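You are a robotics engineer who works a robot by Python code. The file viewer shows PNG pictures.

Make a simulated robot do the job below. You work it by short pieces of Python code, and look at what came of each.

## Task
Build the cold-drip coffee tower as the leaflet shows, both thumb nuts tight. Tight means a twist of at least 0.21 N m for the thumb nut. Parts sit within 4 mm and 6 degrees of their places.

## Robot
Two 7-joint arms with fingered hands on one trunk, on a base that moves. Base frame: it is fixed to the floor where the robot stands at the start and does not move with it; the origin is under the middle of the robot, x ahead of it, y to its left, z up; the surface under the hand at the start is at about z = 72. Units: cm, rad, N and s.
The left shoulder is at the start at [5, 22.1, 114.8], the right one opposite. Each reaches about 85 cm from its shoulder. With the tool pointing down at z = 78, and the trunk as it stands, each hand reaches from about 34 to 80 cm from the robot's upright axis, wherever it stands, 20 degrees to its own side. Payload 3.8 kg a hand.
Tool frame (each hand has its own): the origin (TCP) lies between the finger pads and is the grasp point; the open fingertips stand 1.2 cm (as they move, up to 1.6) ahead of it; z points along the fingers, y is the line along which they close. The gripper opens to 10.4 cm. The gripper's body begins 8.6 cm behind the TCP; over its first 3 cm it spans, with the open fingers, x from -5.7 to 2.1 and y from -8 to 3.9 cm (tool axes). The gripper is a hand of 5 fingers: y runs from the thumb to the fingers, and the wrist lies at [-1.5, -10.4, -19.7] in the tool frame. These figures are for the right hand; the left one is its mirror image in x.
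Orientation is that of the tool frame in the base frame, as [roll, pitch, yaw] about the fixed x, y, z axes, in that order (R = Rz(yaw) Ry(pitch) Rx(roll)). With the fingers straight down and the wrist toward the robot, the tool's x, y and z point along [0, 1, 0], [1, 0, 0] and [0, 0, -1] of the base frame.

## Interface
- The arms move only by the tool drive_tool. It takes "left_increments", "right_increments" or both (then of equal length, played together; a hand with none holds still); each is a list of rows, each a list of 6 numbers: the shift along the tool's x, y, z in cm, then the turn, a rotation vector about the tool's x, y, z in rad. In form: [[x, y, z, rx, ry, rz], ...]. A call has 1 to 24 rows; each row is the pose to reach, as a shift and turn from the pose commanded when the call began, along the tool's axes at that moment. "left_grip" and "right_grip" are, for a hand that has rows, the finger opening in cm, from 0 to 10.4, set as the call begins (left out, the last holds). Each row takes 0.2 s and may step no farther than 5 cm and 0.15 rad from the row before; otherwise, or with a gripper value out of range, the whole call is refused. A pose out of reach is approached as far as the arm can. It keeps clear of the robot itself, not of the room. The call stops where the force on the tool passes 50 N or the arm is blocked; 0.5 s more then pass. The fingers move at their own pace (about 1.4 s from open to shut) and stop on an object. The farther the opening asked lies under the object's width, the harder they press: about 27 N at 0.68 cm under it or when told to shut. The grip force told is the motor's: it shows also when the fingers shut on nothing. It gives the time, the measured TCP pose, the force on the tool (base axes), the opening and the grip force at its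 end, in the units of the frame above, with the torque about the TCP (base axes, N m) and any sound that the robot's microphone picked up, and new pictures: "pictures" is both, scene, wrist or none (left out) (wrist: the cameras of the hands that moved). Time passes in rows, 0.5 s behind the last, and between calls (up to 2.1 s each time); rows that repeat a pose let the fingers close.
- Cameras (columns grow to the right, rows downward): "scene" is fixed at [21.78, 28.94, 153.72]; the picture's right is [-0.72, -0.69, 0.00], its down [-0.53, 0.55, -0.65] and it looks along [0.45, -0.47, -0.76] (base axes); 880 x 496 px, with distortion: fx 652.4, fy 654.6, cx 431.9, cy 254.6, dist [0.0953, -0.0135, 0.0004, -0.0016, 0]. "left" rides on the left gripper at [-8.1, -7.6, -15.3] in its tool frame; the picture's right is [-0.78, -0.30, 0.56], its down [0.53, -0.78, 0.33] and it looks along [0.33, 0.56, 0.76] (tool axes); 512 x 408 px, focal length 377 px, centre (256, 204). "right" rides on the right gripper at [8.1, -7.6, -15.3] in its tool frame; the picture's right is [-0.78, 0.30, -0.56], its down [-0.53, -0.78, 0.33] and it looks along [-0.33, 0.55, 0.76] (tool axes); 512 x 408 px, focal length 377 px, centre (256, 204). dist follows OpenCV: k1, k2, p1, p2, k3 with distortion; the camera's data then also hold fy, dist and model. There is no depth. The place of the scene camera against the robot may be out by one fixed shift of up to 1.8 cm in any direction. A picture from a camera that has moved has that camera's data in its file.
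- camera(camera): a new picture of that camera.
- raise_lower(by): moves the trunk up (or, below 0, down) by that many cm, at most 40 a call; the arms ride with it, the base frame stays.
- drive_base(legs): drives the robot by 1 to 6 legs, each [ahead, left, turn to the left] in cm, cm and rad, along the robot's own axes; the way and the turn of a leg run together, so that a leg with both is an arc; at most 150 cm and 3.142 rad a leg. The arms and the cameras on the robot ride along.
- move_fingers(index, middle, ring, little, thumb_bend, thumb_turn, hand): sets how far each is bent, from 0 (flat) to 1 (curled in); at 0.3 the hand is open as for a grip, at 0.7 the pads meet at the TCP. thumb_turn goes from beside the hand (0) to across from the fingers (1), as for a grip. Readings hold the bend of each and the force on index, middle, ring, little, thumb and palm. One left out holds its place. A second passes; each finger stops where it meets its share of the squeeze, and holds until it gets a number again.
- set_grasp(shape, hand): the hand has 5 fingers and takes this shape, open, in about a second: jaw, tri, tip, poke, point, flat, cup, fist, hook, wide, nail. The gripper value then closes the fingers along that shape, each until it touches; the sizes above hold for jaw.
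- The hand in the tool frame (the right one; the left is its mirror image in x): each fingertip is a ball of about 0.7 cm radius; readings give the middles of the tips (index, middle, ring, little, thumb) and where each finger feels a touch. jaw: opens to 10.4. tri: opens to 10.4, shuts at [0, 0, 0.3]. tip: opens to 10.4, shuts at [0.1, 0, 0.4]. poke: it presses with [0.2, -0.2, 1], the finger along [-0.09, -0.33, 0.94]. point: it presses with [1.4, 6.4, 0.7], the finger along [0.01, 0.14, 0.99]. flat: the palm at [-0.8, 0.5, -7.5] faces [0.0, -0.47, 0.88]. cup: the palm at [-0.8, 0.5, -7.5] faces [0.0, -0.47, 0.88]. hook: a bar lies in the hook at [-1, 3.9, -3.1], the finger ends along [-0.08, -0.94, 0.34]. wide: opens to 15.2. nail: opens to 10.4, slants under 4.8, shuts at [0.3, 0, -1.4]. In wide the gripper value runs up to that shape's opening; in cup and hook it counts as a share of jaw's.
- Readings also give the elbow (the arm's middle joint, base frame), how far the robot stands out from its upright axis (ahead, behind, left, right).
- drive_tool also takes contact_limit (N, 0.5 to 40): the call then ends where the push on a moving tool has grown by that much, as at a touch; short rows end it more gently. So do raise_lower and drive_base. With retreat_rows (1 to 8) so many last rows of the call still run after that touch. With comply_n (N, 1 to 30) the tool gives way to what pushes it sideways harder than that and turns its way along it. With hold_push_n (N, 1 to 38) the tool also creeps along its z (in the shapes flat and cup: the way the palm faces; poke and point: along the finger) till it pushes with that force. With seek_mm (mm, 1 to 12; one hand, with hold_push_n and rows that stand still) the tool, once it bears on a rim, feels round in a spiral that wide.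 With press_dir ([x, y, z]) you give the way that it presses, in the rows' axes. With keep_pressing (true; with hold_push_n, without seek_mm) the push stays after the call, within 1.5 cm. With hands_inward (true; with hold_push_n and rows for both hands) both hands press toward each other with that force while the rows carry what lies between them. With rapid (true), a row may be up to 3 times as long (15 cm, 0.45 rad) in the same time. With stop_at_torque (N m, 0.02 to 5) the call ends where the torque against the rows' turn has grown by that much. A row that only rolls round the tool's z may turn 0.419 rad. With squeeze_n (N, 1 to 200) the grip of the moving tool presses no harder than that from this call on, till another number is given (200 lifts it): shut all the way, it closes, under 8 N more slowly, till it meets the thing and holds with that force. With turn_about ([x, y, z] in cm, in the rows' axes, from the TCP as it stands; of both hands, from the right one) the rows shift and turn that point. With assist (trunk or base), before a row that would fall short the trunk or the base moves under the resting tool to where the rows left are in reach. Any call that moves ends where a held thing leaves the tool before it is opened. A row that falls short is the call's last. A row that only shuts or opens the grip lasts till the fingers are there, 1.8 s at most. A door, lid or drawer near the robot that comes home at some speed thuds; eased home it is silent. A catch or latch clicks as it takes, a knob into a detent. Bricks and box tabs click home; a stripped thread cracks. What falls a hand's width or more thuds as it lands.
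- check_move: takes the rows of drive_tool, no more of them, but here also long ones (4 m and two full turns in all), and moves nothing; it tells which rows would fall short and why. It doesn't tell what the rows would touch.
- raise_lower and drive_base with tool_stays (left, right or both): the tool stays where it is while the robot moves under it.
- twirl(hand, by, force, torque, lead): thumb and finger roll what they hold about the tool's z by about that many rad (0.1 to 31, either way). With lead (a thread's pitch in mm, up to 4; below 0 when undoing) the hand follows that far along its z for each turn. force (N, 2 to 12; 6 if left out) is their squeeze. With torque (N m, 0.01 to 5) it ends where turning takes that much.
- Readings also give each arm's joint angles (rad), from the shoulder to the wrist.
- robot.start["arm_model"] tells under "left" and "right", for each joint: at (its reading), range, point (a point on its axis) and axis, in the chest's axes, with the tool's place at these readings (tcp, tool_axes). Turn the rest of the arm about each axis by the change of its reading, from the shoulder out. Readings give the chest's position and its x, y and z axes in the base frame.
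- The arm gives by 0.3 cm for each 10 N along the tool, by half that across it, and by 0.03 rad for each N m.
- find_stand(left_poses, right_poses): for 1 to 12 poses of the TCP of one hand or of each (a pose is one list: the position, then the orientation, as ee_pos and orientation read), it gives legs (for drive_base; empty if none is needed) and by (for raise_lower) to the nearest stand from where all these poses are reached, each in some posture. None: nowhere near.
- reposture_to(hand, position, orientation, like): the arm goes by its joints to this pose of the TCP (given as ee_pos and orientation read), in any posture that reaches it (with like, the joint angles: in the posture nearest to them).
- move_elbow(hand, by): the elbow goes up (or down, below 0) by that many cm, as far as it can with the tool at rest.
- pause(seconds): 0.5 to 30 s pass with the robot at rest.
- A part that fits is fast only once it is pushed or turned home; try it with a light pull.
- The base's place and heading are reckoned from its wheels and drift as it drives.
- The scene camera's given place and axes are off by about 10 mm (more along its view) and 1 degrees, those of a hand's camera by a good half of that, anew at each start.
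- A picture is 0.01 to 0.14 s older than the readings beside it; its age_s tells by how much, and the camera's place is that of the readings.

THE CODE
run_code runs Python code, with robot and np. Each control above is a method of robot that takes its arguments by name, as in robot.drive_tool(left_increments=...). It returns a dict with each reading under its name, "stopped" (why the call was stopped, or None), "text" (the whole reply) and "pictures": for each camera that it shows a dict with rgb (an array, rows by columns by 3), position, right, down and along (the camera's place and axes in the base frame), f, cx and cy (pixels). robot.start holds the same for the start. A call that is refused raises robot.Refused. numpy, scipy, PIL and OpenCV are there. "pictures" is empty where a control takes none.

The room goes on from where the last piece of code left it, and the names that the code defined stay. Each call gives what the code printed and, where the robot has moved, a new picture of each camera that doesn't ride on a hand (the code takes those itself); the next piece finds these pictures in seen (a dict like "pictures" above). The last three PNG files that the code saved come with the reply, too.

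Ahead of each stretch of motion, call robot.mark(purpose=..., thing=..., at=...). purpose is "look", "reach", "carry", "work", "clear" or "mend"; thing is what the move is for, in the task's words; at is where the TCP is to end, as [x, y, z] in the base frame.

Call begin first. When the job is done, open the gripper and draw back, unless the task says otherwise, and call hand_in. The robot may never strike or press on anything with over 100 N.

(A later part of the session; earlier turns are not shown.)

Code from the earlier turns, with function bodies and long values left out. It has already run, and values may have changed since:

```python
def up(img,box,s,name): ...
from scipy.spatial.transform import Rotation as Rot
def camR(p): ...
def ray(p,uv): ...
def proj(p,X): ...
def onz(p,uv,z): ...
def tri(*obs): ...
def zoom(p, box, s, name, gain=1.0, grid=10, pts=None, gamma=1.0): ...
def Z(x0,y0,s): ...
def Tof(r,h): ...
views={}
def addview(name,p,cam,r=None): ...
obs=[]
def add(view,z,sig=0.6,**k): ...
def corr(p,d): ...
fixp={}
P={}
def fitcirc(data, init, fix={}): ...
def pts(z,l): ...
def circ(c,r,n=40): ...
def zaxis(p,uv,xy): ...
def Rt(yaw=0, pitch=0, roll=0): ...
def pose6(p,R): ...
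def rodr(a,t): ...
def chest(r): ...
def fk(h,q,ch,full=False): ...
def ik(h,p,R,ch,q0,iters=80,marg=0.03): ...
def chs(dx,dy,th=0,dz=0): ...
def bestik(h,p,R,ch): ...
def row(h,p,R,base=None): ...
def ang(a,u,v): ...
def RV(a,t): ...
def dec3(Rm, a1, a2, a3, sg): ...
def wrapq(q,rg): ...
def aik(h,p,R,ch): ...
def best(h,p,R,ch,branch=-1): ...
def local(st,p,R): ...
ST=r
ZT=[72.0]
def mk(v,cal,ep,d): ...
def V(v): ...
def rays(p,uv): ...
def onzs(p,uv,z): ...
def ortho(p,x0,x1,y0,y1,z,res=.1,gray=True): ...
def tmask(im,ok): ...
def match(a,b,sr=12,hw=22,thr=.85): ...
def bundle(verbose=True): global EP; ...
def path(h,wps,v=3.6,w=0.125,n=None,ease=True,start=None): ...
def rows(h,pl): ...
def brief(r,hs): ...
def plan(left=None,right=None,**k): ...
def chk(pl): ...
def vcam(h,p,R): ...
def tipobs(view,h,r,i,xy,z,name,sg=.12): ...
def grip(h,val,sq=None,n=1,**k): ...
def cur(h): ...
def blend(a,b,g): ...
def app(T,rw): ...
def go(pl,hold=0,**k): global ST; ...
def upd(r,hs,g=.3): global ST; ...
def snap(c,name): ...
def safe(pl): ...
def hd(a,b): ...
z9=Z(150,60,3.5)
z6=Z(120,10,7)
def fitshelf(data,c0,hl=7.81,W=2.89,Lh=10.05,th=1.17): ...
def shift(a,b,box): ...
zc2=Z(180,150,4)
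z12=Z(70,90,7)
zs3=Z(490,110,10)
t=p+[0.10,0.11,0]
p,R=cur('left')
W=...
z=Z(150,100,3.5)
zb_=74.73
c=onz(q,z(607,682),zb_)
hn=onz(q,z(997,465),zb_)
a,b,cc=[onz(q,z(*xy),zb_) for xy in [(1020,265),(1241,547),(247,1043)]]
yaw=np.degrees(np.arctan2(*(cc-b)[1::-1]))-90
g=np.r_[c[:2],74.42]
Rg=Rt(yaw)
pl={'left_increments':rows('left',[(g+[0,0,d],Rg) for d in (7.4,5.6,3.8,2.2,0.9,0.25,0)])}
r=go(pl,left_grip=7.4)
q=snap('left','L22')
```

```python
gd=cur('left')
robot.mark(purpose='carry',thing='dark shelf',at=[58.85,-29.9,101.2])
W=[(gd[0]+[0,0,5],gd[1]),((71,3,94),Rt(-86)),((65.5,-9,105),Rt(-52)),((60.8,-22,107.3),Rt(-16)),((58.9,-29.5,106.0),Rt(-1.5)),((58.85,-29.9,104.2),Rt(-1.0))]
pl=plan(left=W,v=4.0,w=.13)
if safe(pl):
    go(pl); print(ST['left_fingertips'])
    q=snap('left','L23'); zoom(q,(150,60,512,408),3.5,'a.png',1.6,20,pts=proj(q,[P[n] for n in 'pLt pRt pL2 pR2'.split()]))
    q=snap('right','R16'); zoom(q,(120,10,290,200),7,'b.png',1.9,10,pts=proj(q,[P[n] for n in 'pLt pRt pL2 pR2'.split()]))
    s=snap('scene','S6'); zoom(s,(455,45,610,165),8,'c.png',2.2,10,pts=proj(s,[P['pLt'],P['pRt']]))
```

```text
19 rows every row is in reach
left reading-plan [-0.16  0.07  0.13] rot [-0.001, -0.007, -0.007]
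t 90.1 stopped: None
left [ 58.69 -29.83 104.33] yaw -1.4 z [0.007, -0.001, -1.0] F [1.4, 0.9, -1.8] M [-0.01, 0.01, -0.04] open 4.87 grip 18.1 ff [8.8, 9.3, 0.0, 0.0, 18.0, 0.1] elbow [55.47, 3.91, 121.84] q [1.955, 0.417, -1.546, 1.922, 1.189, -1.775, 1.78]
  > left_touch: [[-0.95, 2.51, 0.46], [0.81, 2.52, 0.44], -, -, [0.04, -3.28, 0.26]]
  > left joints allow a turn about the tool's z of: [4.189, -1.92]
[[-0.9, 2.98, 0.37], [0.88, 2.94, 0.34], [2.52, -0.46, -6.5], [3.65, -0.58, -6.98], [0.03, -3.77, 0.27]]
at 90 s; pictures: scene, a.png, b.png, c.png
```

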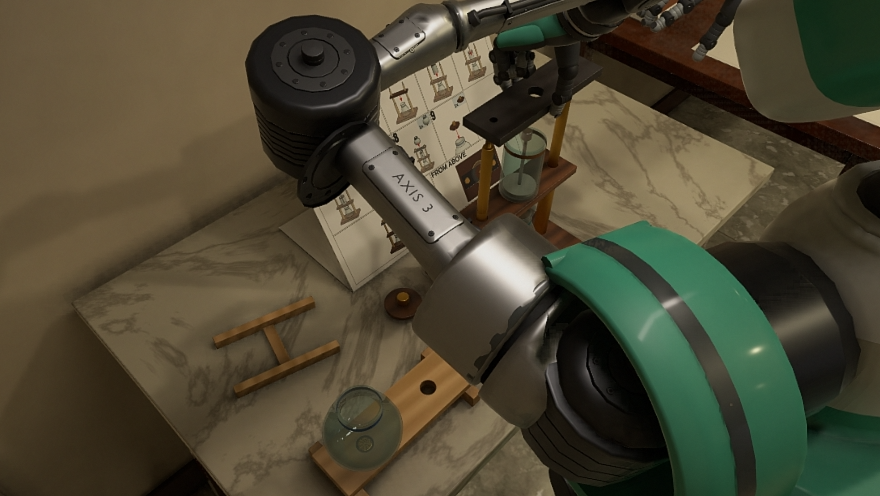

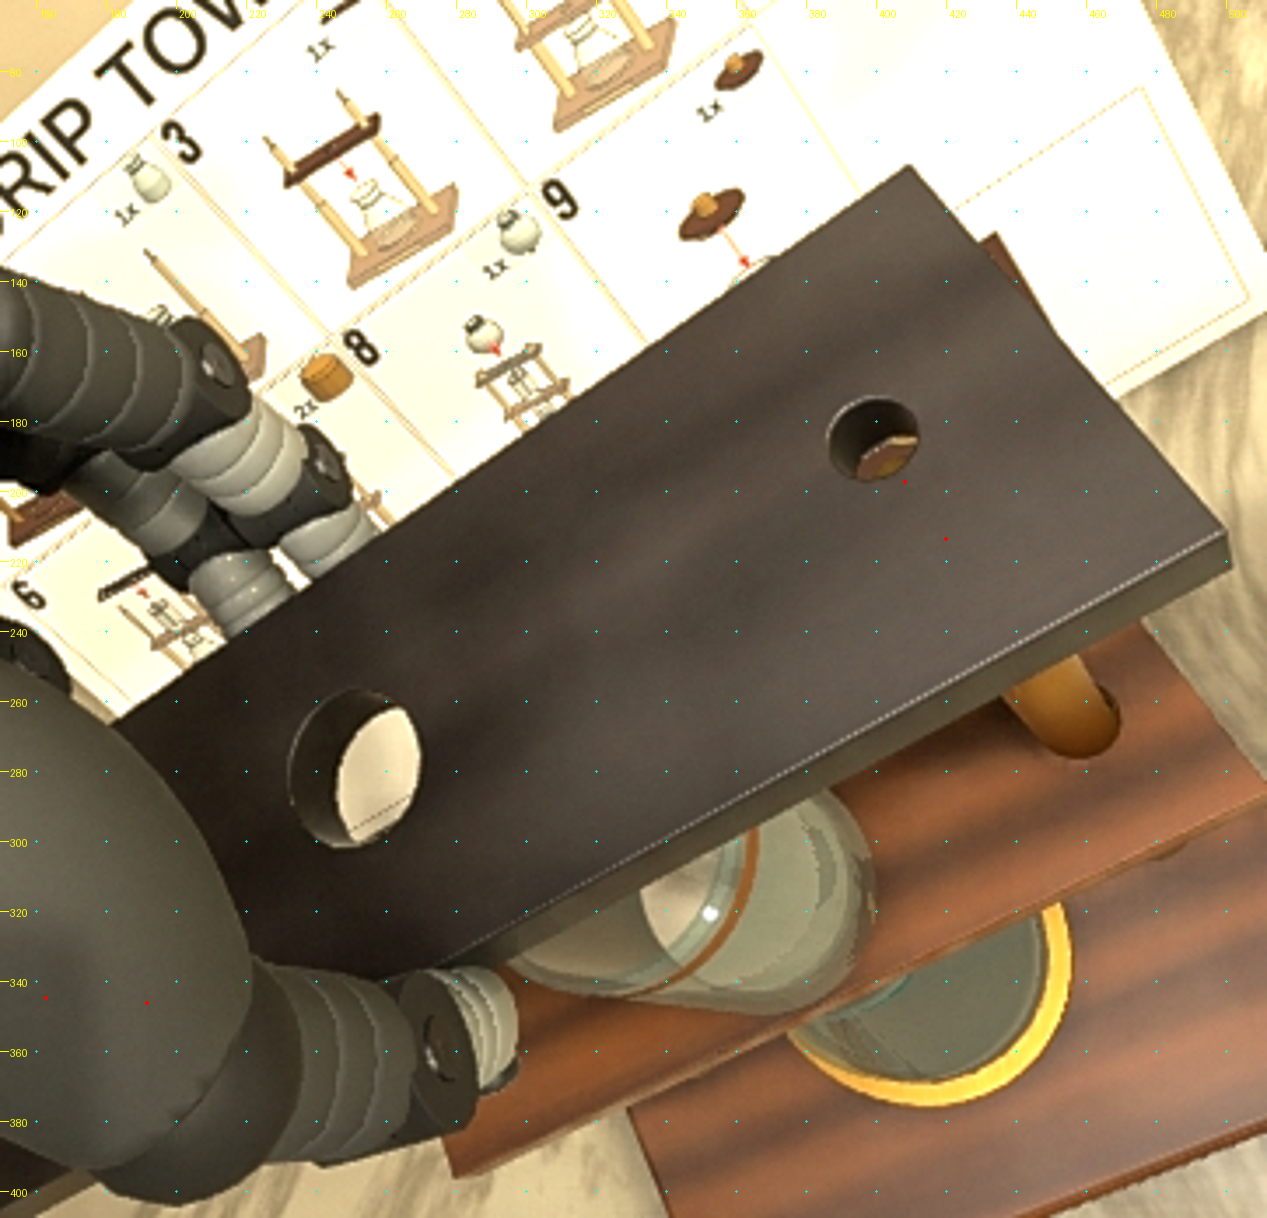

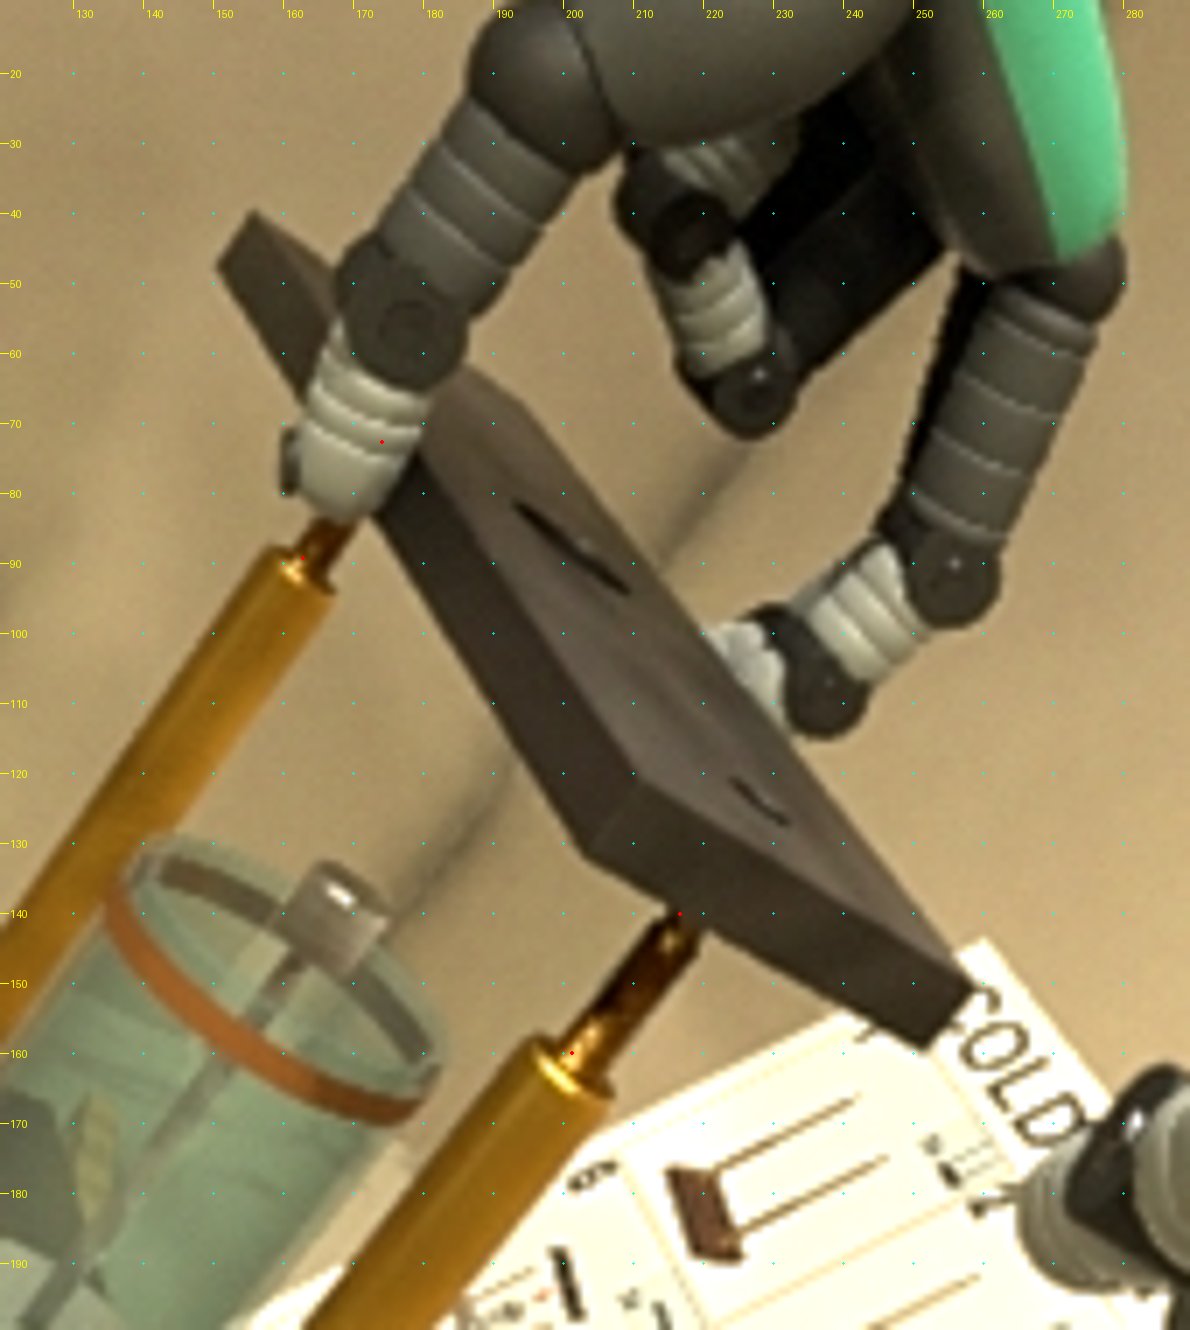

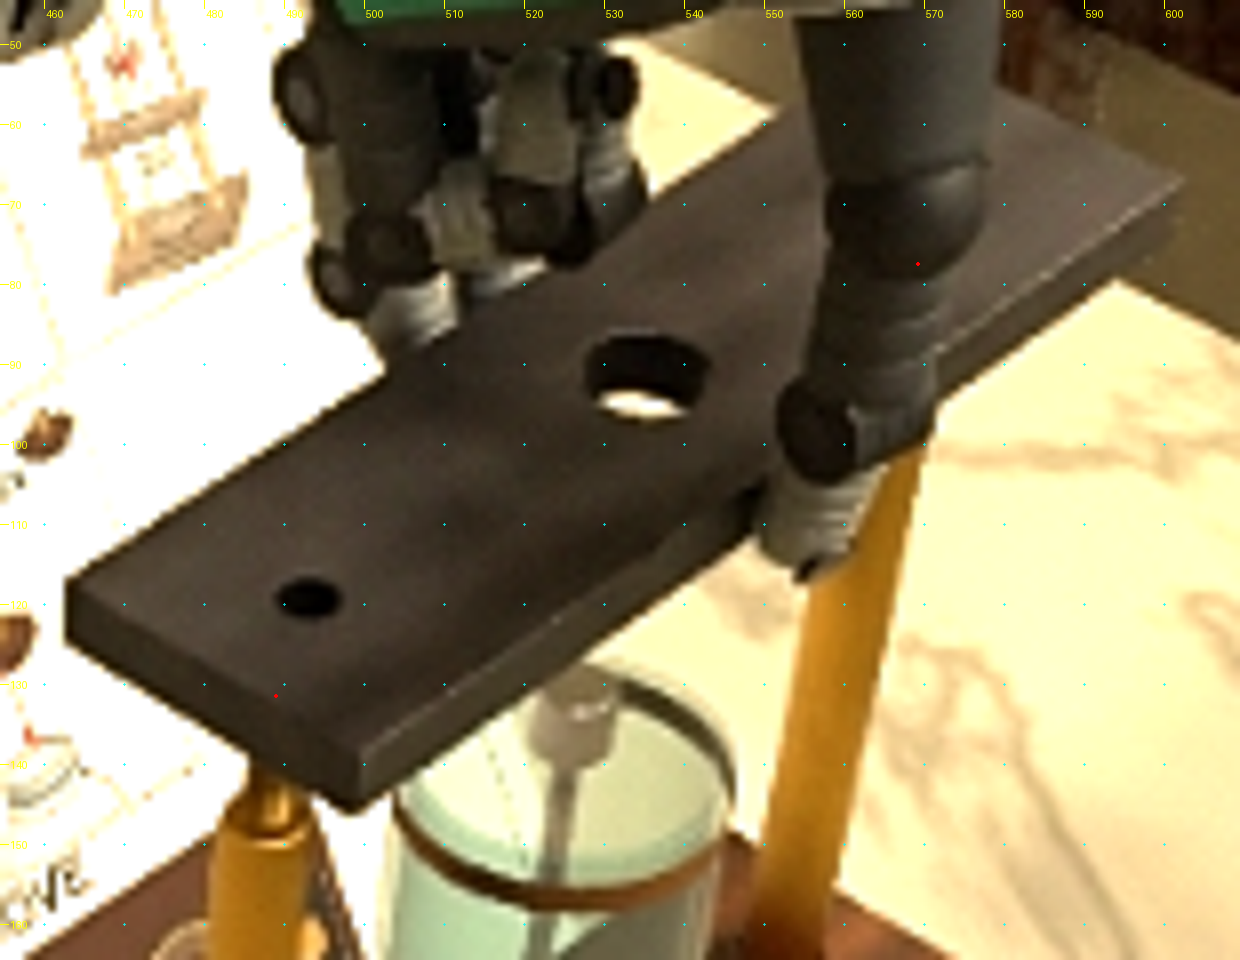

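```python
print('R shift',shift('R6','R16',(140,90,170,130)),shift('R6','R16',(170,158,215,200)))
zs6=Z(455,45,8)
VR=dict(V('R6'));VR['rgb']=views['R16']['p']['rgb'];VS=dict(V('S0'));VS['rgb']=views['S6']['p']['rgb']
dL=(V('L23'),z9,dict(c=(355,768),hr=(873,438),rf=(909,165),rn=(1224,533),rnb=(1231,570)))
dR=(VR,z6,dict(rn=(642,777),rnb=(585,858),rf=(976,987),rfb=(925,1052),ln=(252,209),lnb=(216,264),hr=(760,802),c=(572,548)))
dS=(VS,zs6,dict(hl=(309,598),c=(647,376),lf=(65,578),ln=(360,757),lnb=(355,816),rn=(1186,178)))
x=fitshelf([dL,dR,dS],[58.5,-30,104.7],W=2.87,Lh=10.0);x=fitshelf([dR,dS],[58.5,-30,104.7],W=2.87,Lh=10.0)
print('scene posts',onz(VS,zs6(265,822),100.37), onz(VS,Z(455,60,8)(282,572),102.75),'R posts',onz(VR,z6(571,1066),100.37),onz(VR,z6(300,571),100.37))
q=V('L23');zoom(q,(380,168,420,205),24,'a.png',2.0,5,pts=proj(q,circ(P['pRt'],.3,24)))
print(onz(q,z9(873,438),x[2]))
```

```text
R shift (array([-0.36,  0.43], dtype=float32), 0.856) (array([-0.4 ,  0.32], dtype=float32), 0.945)
centre [ 58.3  -30.05 104.62] rot deg [-0.08 -0.05 -0.74] dims [2.86 9.95 1.16] rms 0.53
hole L [ 58.4  -22.24 104.6 ] post [ 58.73 -22.2  102.75] [ 58.71 -22.22  86.82]
hole R [ 58.2  -37.86 104.63] post [ 58.4  -37.85 102.73] [ 58.4  -37.83  86.84]
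centre [ 58.26 -30.18 104.62] rot deg [-0.27  0.03 -1.07] dims [2.85 9.99 1.16] rms 0.34
hole L [ 58.41 -22.37 104.58] post [ 58.73 -22.2  102.75] [ 58.71 -22.22  86.82]
hole R [ 58.11 -37.98 104.65] post [ 58.4  -37.85 102.73] [ 58.4  -37.83  86.84]
scene posts [ 58.7  -22.21 100.37] [ 58.72 -22.34 102.75] R posts [ 58.4  -37.89 100.37] [ 58.62 -22.54 100.37]
[ 58.22 -37.85 104.62]
at 90 s; pictures: a.png
```

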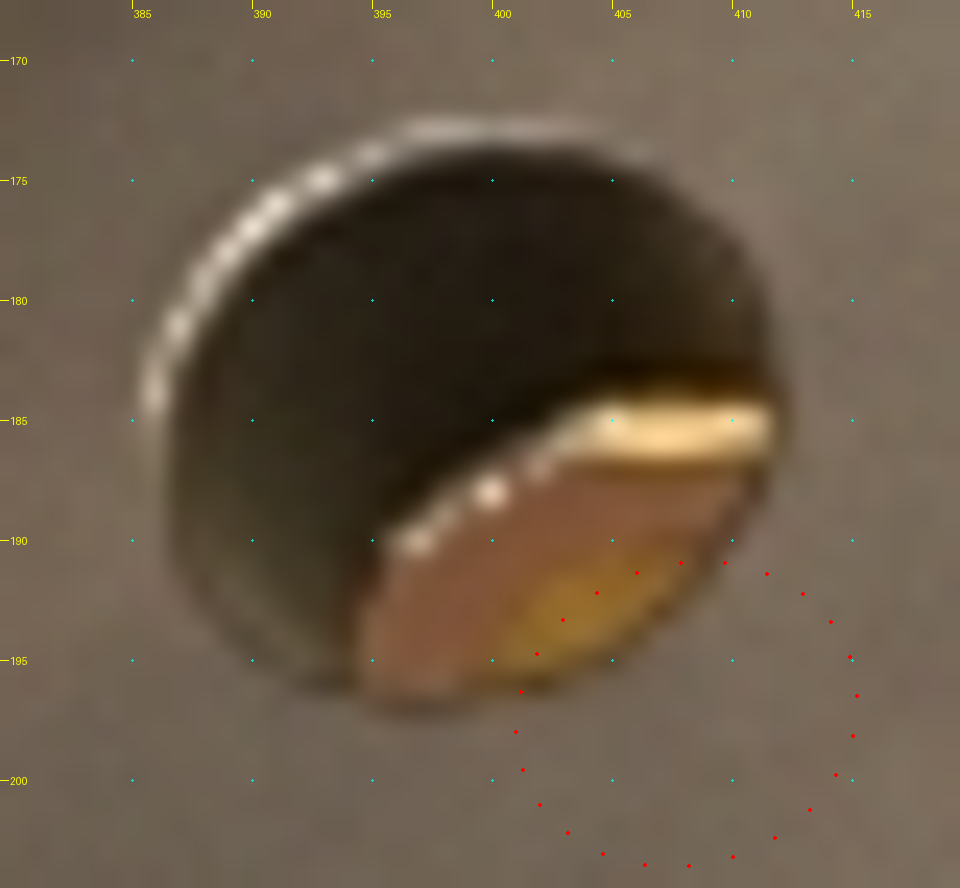

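```python
p,R=cur('left')
R=Rot.from_euler('z',-0.15,degrees=True).as_matrix()@R
t=p+[0.27,0.09,0]
pl={'left_increments':rows('left',[(t-[0,0,d],R) for d in (0.1,0.35,0.7,1.1,1.6,2.2,2.7,3.0,3.25,3.5)])}
go(pl,contact_limit=5)
q=snap('left','L24'); zoom(q,(150,60,512,408),3.5,'a.png',1.6,20)
q=snap('right','R17'); zoom(q,(100,40,280,220),6.5,'b.png',1.9,10)
```

```text
left reading-plan [0.02 0.04 0.5 ] rot [-0.001, -0.003, -0.001]
t 92.8 stopped: stopped in row 10 (left hand): the force on the tool changed by as much as was asked; the commanded pose now lies on the row's line, as far along as the tool got
left [ 59.05 -29.73 101.27] yaw -1.4 z [0.007, -0.001, -1.0] F [1.5, -0.4, 1.5] M [0.0, -0.02, 0.04] open 4.8 grip 17.7 ff [8.7, 9.1, 0.1, 0.1, 17.6, 0.0] elbow [55.71, 4.28, 120.47] q [1.902, 0.426, -1.583, 1.937, 1.127, -1.745, 1.805]
  > left_touch: [[-0.89, 2.47, 0.4], [0.88, 2.55, 0.42], -, -, [0.0, -3.28, 0.28]]
  > left joints allow a turn about the tool's z of: [4.189, -1.92]
  > stopped in row 10 (left hand): the force on the tool changed by as much as was asked; the commanded pose now lies on the row's line, as far along as the tool got
at 93 s; pictures: scene, a.png, b.png
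```

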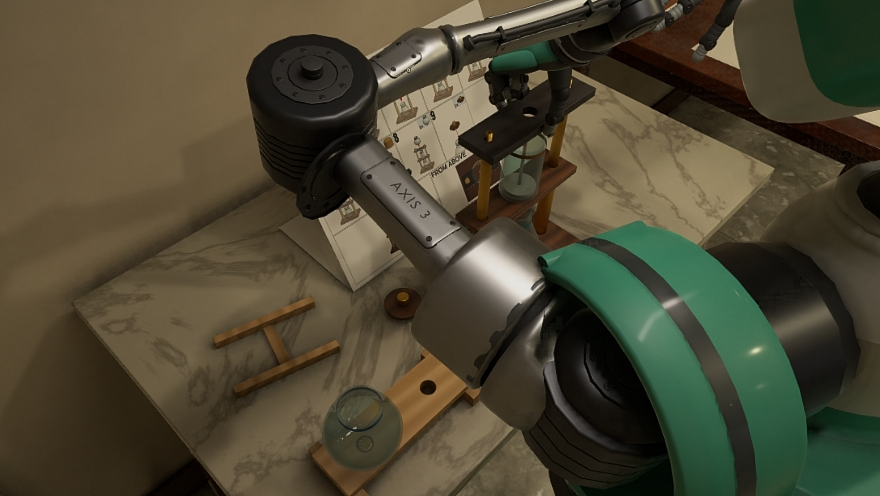

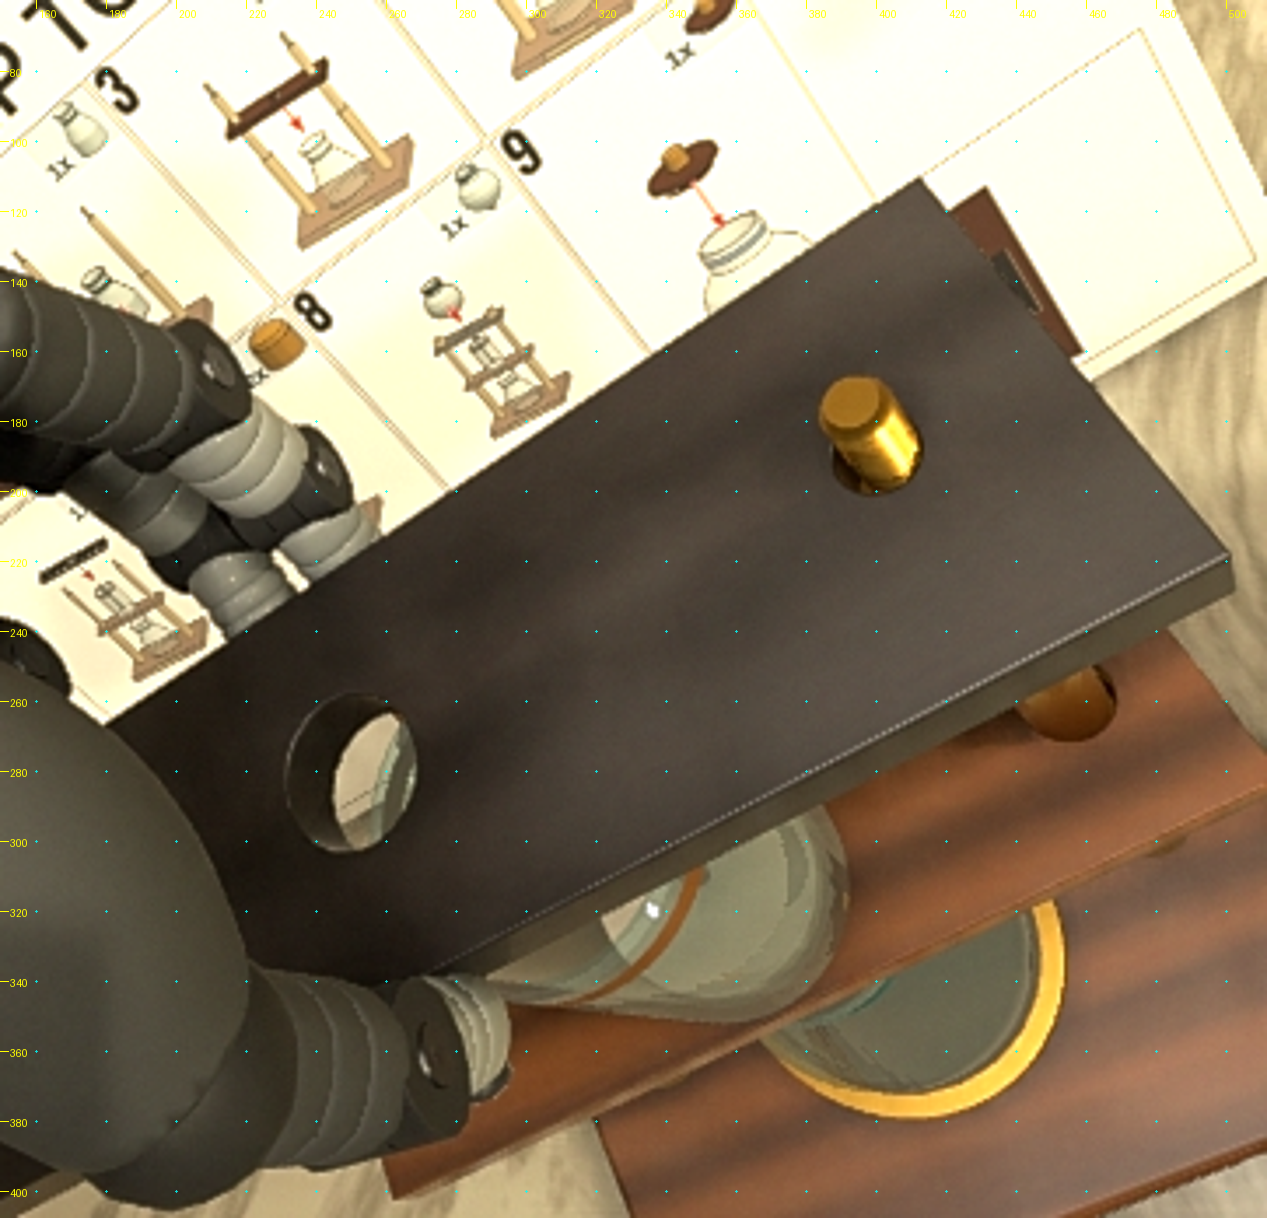

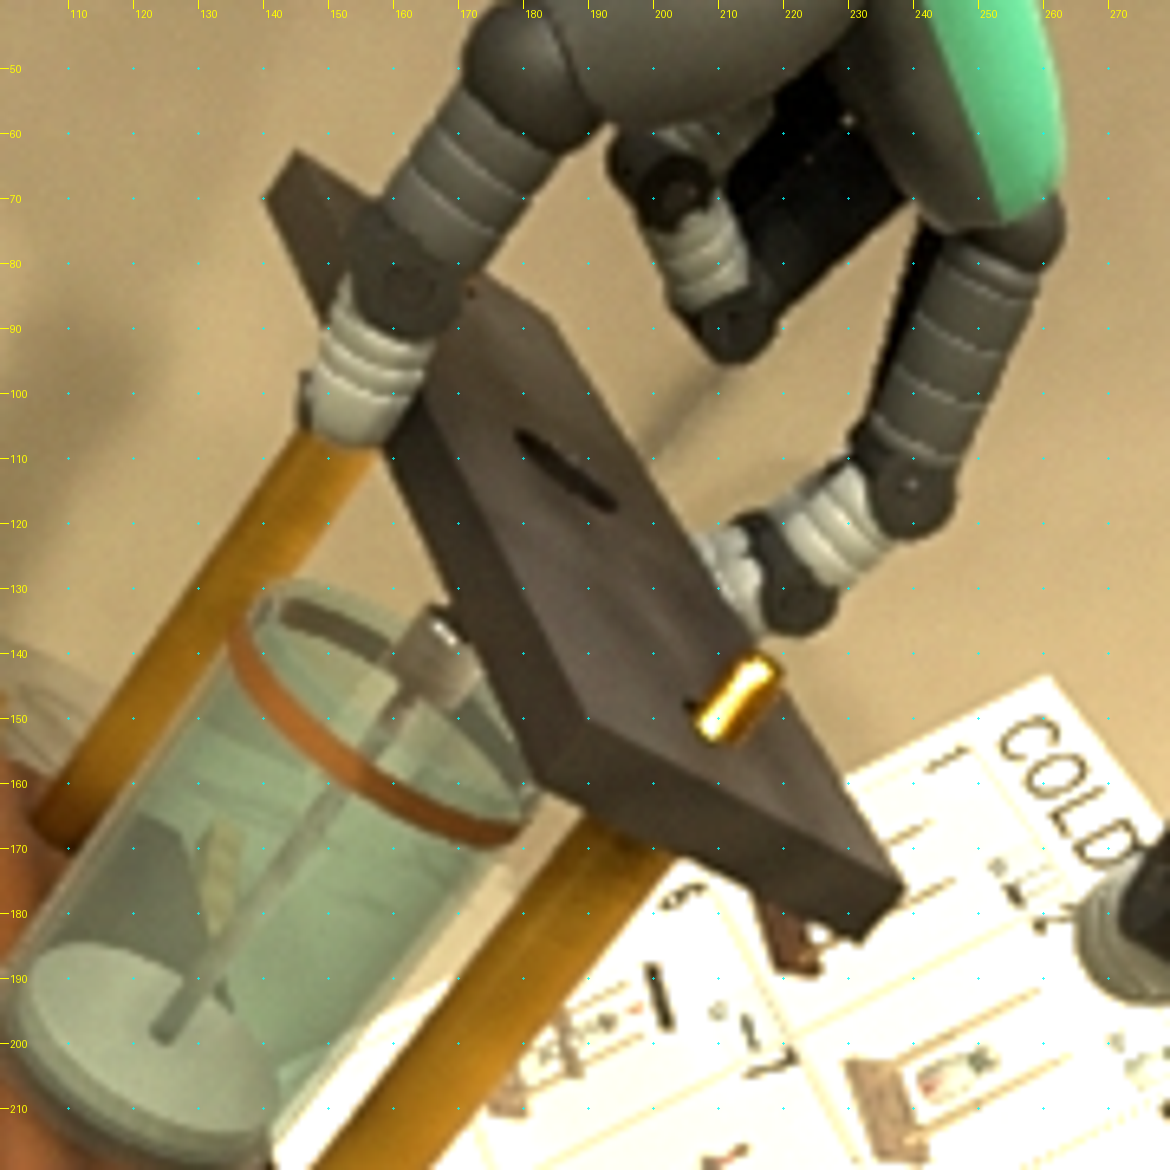

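```python
z13_=Z(150,150,4)
q=V('L13')
print('nut foot',fitcirc([(q,pts(z13_,[(500,140),(540,155),(580,135),(602,90)])),(V('L12'),pts(zc2,[(515,232),(548,244),(582,228),(599,188)]))],[46,-15,72.1,1.2],{2:ZT[0]+.1}))
print('nut top edge',fitcirc([(q,pts(z13_,[(458,80),(475,35),(515,15),(555,25),(573,60),(555,108),(505,132),(470,115)])),(V('L12'),pts(zc2,[(477,180),(493,142),(528,126),(562,138),(577,175),(560,212),(522,229),(490,212)]))],[46,-15,73.6,1.2],{3:1.2}))
print('nut top edge',fitcirc([(q,pts(z13_,[(458,80),(475,35),(515,15),(555,25),(573,60),(555,108),(505,132),(470,115)])),(V('L12'),pts(zc2,[(477,180),(493,142),(528,126),(562,138),(577,175),(560,212),(522,229),(490,212)]))],[46,-15,73.6,1.2],{2:73.7}))
ch=chest(ST)
tw=np.array([P['pLt'],P['pRt'],P['pLt']+[0,0,4],P['pRt']+[0,0,4],P['pLt']+[0,0,-4]])
for p,a in [((59,2,103),(-100,30,0)),((60,0,103),(-95,36,0)),((58,2,101),(-105,40,0)),((60,2,101),(-90,40,0)),((62,2,100),(-85,42,0)),((58,3,104),(-100,36,0))]:
    c=vcam('left',p,Rt(*a)); b=best('left',p,Rt(*a),ch); print(p,a,c['position'],np.round(proj(c,tw)).astype(int).tolist(),'%.2f %d'%b[:2],b[2][8:] if b[2] is not None else None)
for y in (0,20,40,60):
    print(y,[('%.2f'%best('right',p,Rt(y),ch)[0]) for p in [(46.5,-28.2,73.4),(46.1,-15.3,73.4),(46.1,-15.3,90),(48,-18,106),(58.7,-22.2,103),(58.4,-37.8,103)]])
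```

```text
nut foot (array([ 46.28, -15.2 ,  72.2 ,   1.34]), 0.137)
nut top edge (array([ 46.26, -14.85,  74.17,   1.2 ]), 0.16)
nut top edge (array([ 46.26, -15.2 ,  73.7 ,   1.41]), 0.136)
(59, 2, 103) (-100, 30, 0) [ 53.48  17.4  112.43] [[231, 145], [226, 115], [205, 116], [207, 93], [254, 171]] 0.52 39 [ 34.8   31.25 103.58]
(60, 0, 103) (-95, 36, 0) [ 53.24  15.77 110.89] [[268, 149], [268, 120], [243, 118], [250, 97], [292, 178]] 0.59 39 [ 34.44  29.54 100.16]
(58, 2, 101) (-105, 40, 0) [ 54.21  19.2  107.82] [[222, 177], [224, 159], [198, 149], [207, 138], [245, 204]] 0.44 41 [ 34.21  29.71 100.33]
(60, 2, 101) (-90, 40, 0) [ 51.89  17.63 107.82] [[282, 130], [290, 107], [258, 99], [273, 84], [304, 160]] 0.59 38 [31.16 29.11 98.33]
(62, 2, 100) (-85, 42, 0) [ 52.54  17.1  106.27] [[313, 105], [324, 84], [289, 72], [307, 60], [336, 137]] 0.64 39 [30.94 28.15 97.  ]
(58, 3, 104) (-100, 36, 0) [ 52.64  19.3  111.89] [[244, 172], [243, 145], [221, 145], [226, 124], [266, 198]] 0.46 39 [ 33.4   30.87 101.99]
0 ['0.43', '0.60', '0.34', '0.39', '0.67', '0.59']
20 ['0.45', '0.56', '0.30', '0.37', '0.68', '0.65']
40 ['0.51', '0.58', '0.33', '0.41', '0.75', '0.77']
60 ['0.62', '0.66', '0.41', '0.50', '0.88', '0.84']
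at 93 s; pictures: none, as the robot has not moved
```

```python
robot.mark(purpose='reach',thing='thumb nut',at=[46.5,-28.2,73.4])
upd(robot.set_grasp(shape='tip',hand='right'),['right']); print(ST['right_fingertips'])
p,R=cur('left')
WL=[(p+[0,0,3],R),((60,-26,107),Rt(-12)),((61,-14,106.5),Rt(-48,14)),((60,2,101),Rt(-90,40))]
WR=[((47,-50,98),Rt(50,18)),((45,-37,88),Rt(35,3)),((46.3,-28.6,80),Rt(30))]
a=[[0]*6]*2+rows('left',path('left',WL,n=18)); b=[[0]*6]*6+rows('right',path('right',WR,n=14))
pl={'left_increments':a,'right_increments':b}
if safe(pl):
    go(pl,left_grip=7.5,right_grip=4.5); print(ST['right_fingertips'])
    q=snap('right','R18'); zoom(q,(100,160,330,380),5,'a.png',1.4,10,pts=proj(q,[P['nutR']]))
    q=snap('left','L25'); zoom(q,(220,50,512,300),4.5,'b.png',1.6,20,pts=proj(q,[P['pLt'],P['pRt']]))
```

```text
t 93.8 stopped: None
right [ 52.84 -54.97 102.95] yaw 64.9 z [0.248, 0.531, -0.81] F [0.3, 0.7, 0.0] M [0.03, 0.02, -0.01] open 9.76 grip 0.0 ff [0.1, 0.1, 0.0, 0.0, 0.0, 0.0] elbow [15.86, -63.13, 105.53] q [0.967, 0.993, -0.534, 1.374, 2.344, -1.489, -1.258]
  > left_touch: [[-0.91, 2.56, 0.38], [0.99, 2.41, 0.36], -, -, [0.12, -3.42, 0.33]]
[[-0.02, 5.77, 0.23], [-0.93, -0.33, -4.59], [-2.51, -0.68, -5.31], [-3.63, -0.91, -5.48], [0.01, -5.89, 0.26]]
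20 rows every row is in reach
left reading-plan [-0.1   0.13 -0.35] rot [-0.0, 0.001, -0.001]
right reading-plan [-0.08 -0.11 -0.  ] rot [0.004, -0.001, 0.001]
t 99.3 stopped: None
left [ 59.9    2.13 100.65] yaw -90.0 z [-0.001, -0.643, -0.766] F [0.2, 0.6, -0.2] M [0.04, -0.01, -0.01] open 7.57 grip 0.0 ff [0.0, 0.0, 0.0, 0.1, 0.0, 0.0] elbow [30.85, 34.1, 111.67] q [1.953, 1.937, -1.913, 1.993, 2.798, -1.119, -1.539]
right [ 46.22 -28.71  80.  ] yaw 30.0 z [0.001, 0.004, -1.0] F [-0.2, -0.6, 0.6] M [0.01, -0.02, 0.0] open 4.48 grip 0.2 ff [0.1, 0.0, 0.0, 0.0, 0.0, 0.1] elbow [14.65, -58.02, 95.76] q [0.627, 0.817, -1.033, 2.307, 0.625, -1.131, 0.353]
  > left joints allow a turn about the tool's z of: [2.094, -1.396]
  > right joints allow a turn about the tool's z of: [1.745, -3.665]
[[-0.07, 3.02, 0.41], [-0.83, -0.41, -4.7], [-2.34, -0.67, -5.57], [-3.67, -0.79, -6.15], [0.07, -3.07, 0.28]]
at 99 s; pictures: scene, a.png, b.png
```

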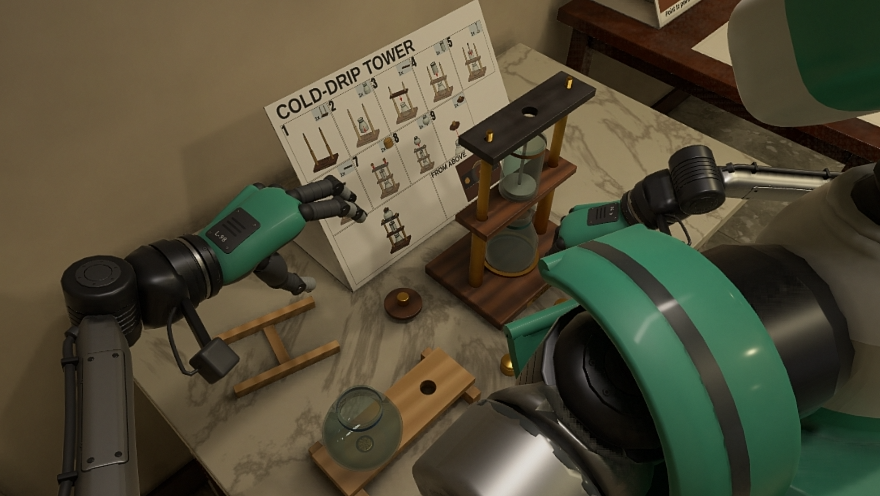

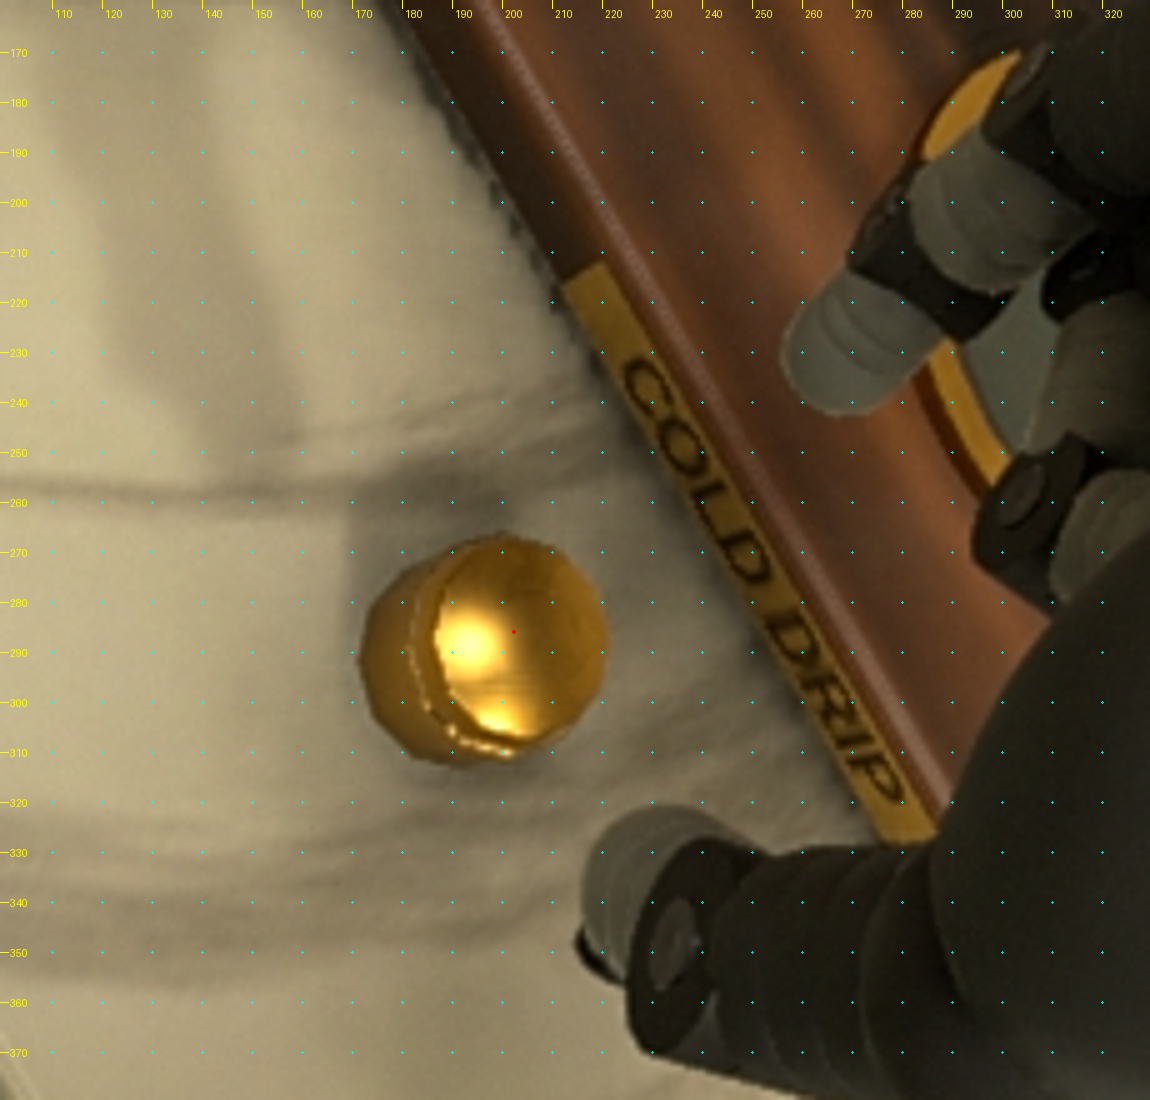

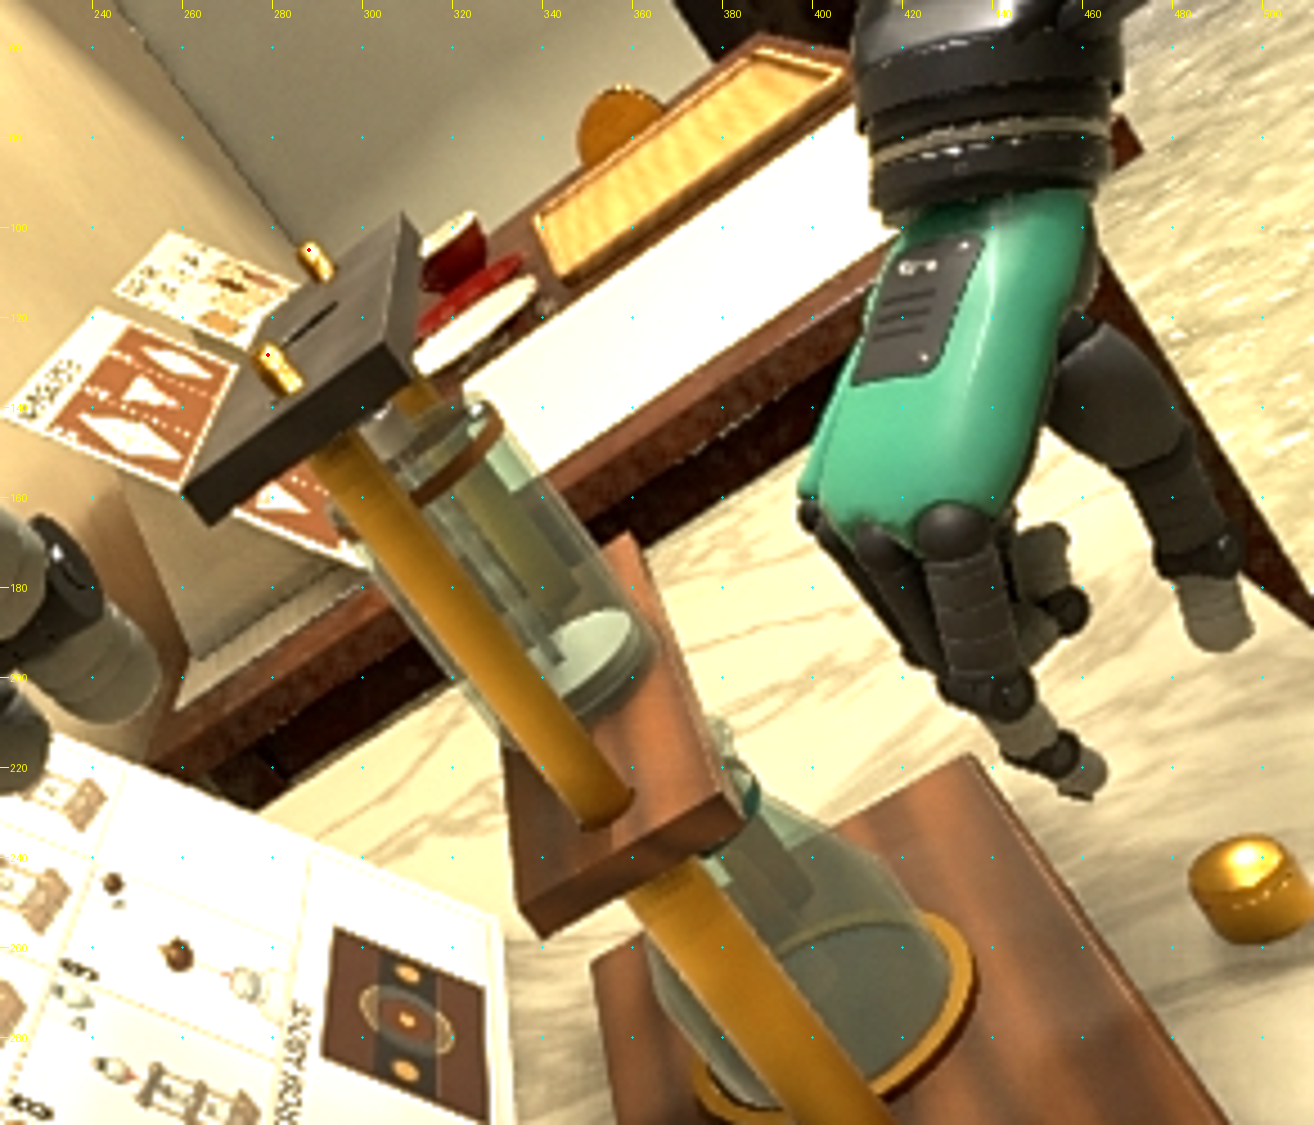

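```python
z18=Z(100,160,5);q=V('R18')
foot=pts(z18,[(420,563),(375,602),(358,660),(372,720),(410,757),(460,767)]);mid=pts(z18,[(425,585),(412,640),(425,705),(455,742),(510,755)]);top=pts(z18,[(436,640),(455,565),(510,535),(570,562),(607,640),(582,715),(520,740),(460,707)])
f=fitcirc([(q,foot)],[46.5,-28.2,72.2,1.3],{2:72.2});print(f)
print(fitcirc([(q,mid)],[46.5,-28.2,73.6,1.3],{0:f[0][0],1:f[0][1]}),fitcirc([(q,top)],[46.5,-28.2,74,1.2],{0:f[0][0],1:f[0][1]}))
print([fitcirc([(q,top)],[46.5,-28.2,74,1.2],{2:zz}) for zz in (73.9,74.1)])
p,R=cur('right'); print('index pred',proj(q,p+R@np.array(ST['right_fingertips'][0])),'seen',z18(843,355), 'thumb pred',(proj(q,p+R@np.array(ST['right_fingertips'][4]))-[100,160]+.5)*5)
print(P['nutR'],p)
```

```text
(array([ 46.53, -28.3 ,  72.2 ,   1.34]), 0.012)
(array([ 46.53, -28.3 ,  73.8 ,   1.35]), 0.033) (array([ 46.53, -28.3 ,  74.14,   1.2 ]), 0.031)
[(array([ 46.66, -28.32,  73.9 ,   1.22]), 0.032), (array([ 46.55, -28.29,  74.1 ,   1.2 ]), 0.031)]
index pred [[271.82 229.89]] seen (268.1, 230.5) thumb pred [[672.13 893.43]]
[ 46.55 -28.19  73.98] [ 46.26 -28.66  80.  ]
at 99 s; pictures: none, as the robot has not moved
```

```python
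def tipobs2(view,h,i,xy,z,name,sg=.06):
    p,R=views[view]['T'] if views[view]['cam']==h else cur(h); fixp[name]=(p+R@np.array(ST[h+'_fingertips'][i]),sg); P[name]=fixp[name][0].copy(); obs.append((view,name,np.array(z(*xy)),.7))
tipobs2('R18','right',0,(845,351),z18,'r18i');tipobs2('R18','right',4,(660,883),z18,'r18t')
add('R18',z18,1.0,nutR=(521,637))
z25=Z(220,50,4.5)
add('L25',z25,0.8,pLt=(266,350),pRt=(309,248),nutR=(1243,868))
bundle()
q=V('R18');f=fitcirc([(q,foot)],[46.5,-28.2,72.2,1.3],{2:ZT[0]+.1});print(f,P['nutR'],P['pLt'],P['pRt'])
g=np.r_[f[0][:2],73.4];Rg=Rt(30)
pl={'right_increments':rows('right',[(g+[0,0,d],Rg) for d in (5.2,3,1.4,.45,0)])}
r=go(pl)
q=snap('right','R19'); zoom(q,(170,190,330,350),7,'a.png',1.5,10,pts=proj(q,np.r_[circ(np.r_[cur('right')[0][:2],74.14],1.2,24),circ(np.r_[cur('right')[0][:2],72.2],1.34,24)]))
```

```text
cost 57.6 n 611 {'scene': [1.277, 1.222, 1.163, 0.016, 0.008, -0.004], 'left': [0.064, -0.087, 0.157, -0.002, 0.007, 0.007], 'right': [-0.111, -0.044, 0.126, -0.003, 0.005, -0.006]} EP [0.1578, -0.0076, 0.0042] zt 72.15
sd [0.059, 0.054, 0.083, 0.001, 0.002, 0.002, 0.063, 0.059, 0.081, 0.001, 0.002, 0.001, 0.068, 0.063, 0.002, 0.096]
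(array([ 46.56, -28.35,  72.25,   1.34]), 0.012) [ 46.64 -28.33  73.85] [ 58.72 -22.23 102.82] [ 58.41 -37.87 102.8 ]
right reading-plan [-0.08  0.13  0.1 ] rot [-0.003, 0.003, 0.003]
t 101.9 stopped: None
right [ 46.48 -28.22  73.5 ] yaw 30.1 z [-0.003, -0.003, -1.0] F [-0.3, 0.0, 0.2] M [0.0, 0.0, -0.01] open 4.51 grip 0.1 ff [0.0, 0.0, 0.0, 0.0, 0.0, 0.1] elbow [13.8, -56.82, 94.51] q [0.543, 0.771, -1.1, 2.143, 0.513, -0.983, 0.311]
  > right joints allow a turn about the tool's z of: [1.92, -3.665]
at 102 s; pictures: scene, a.png
```

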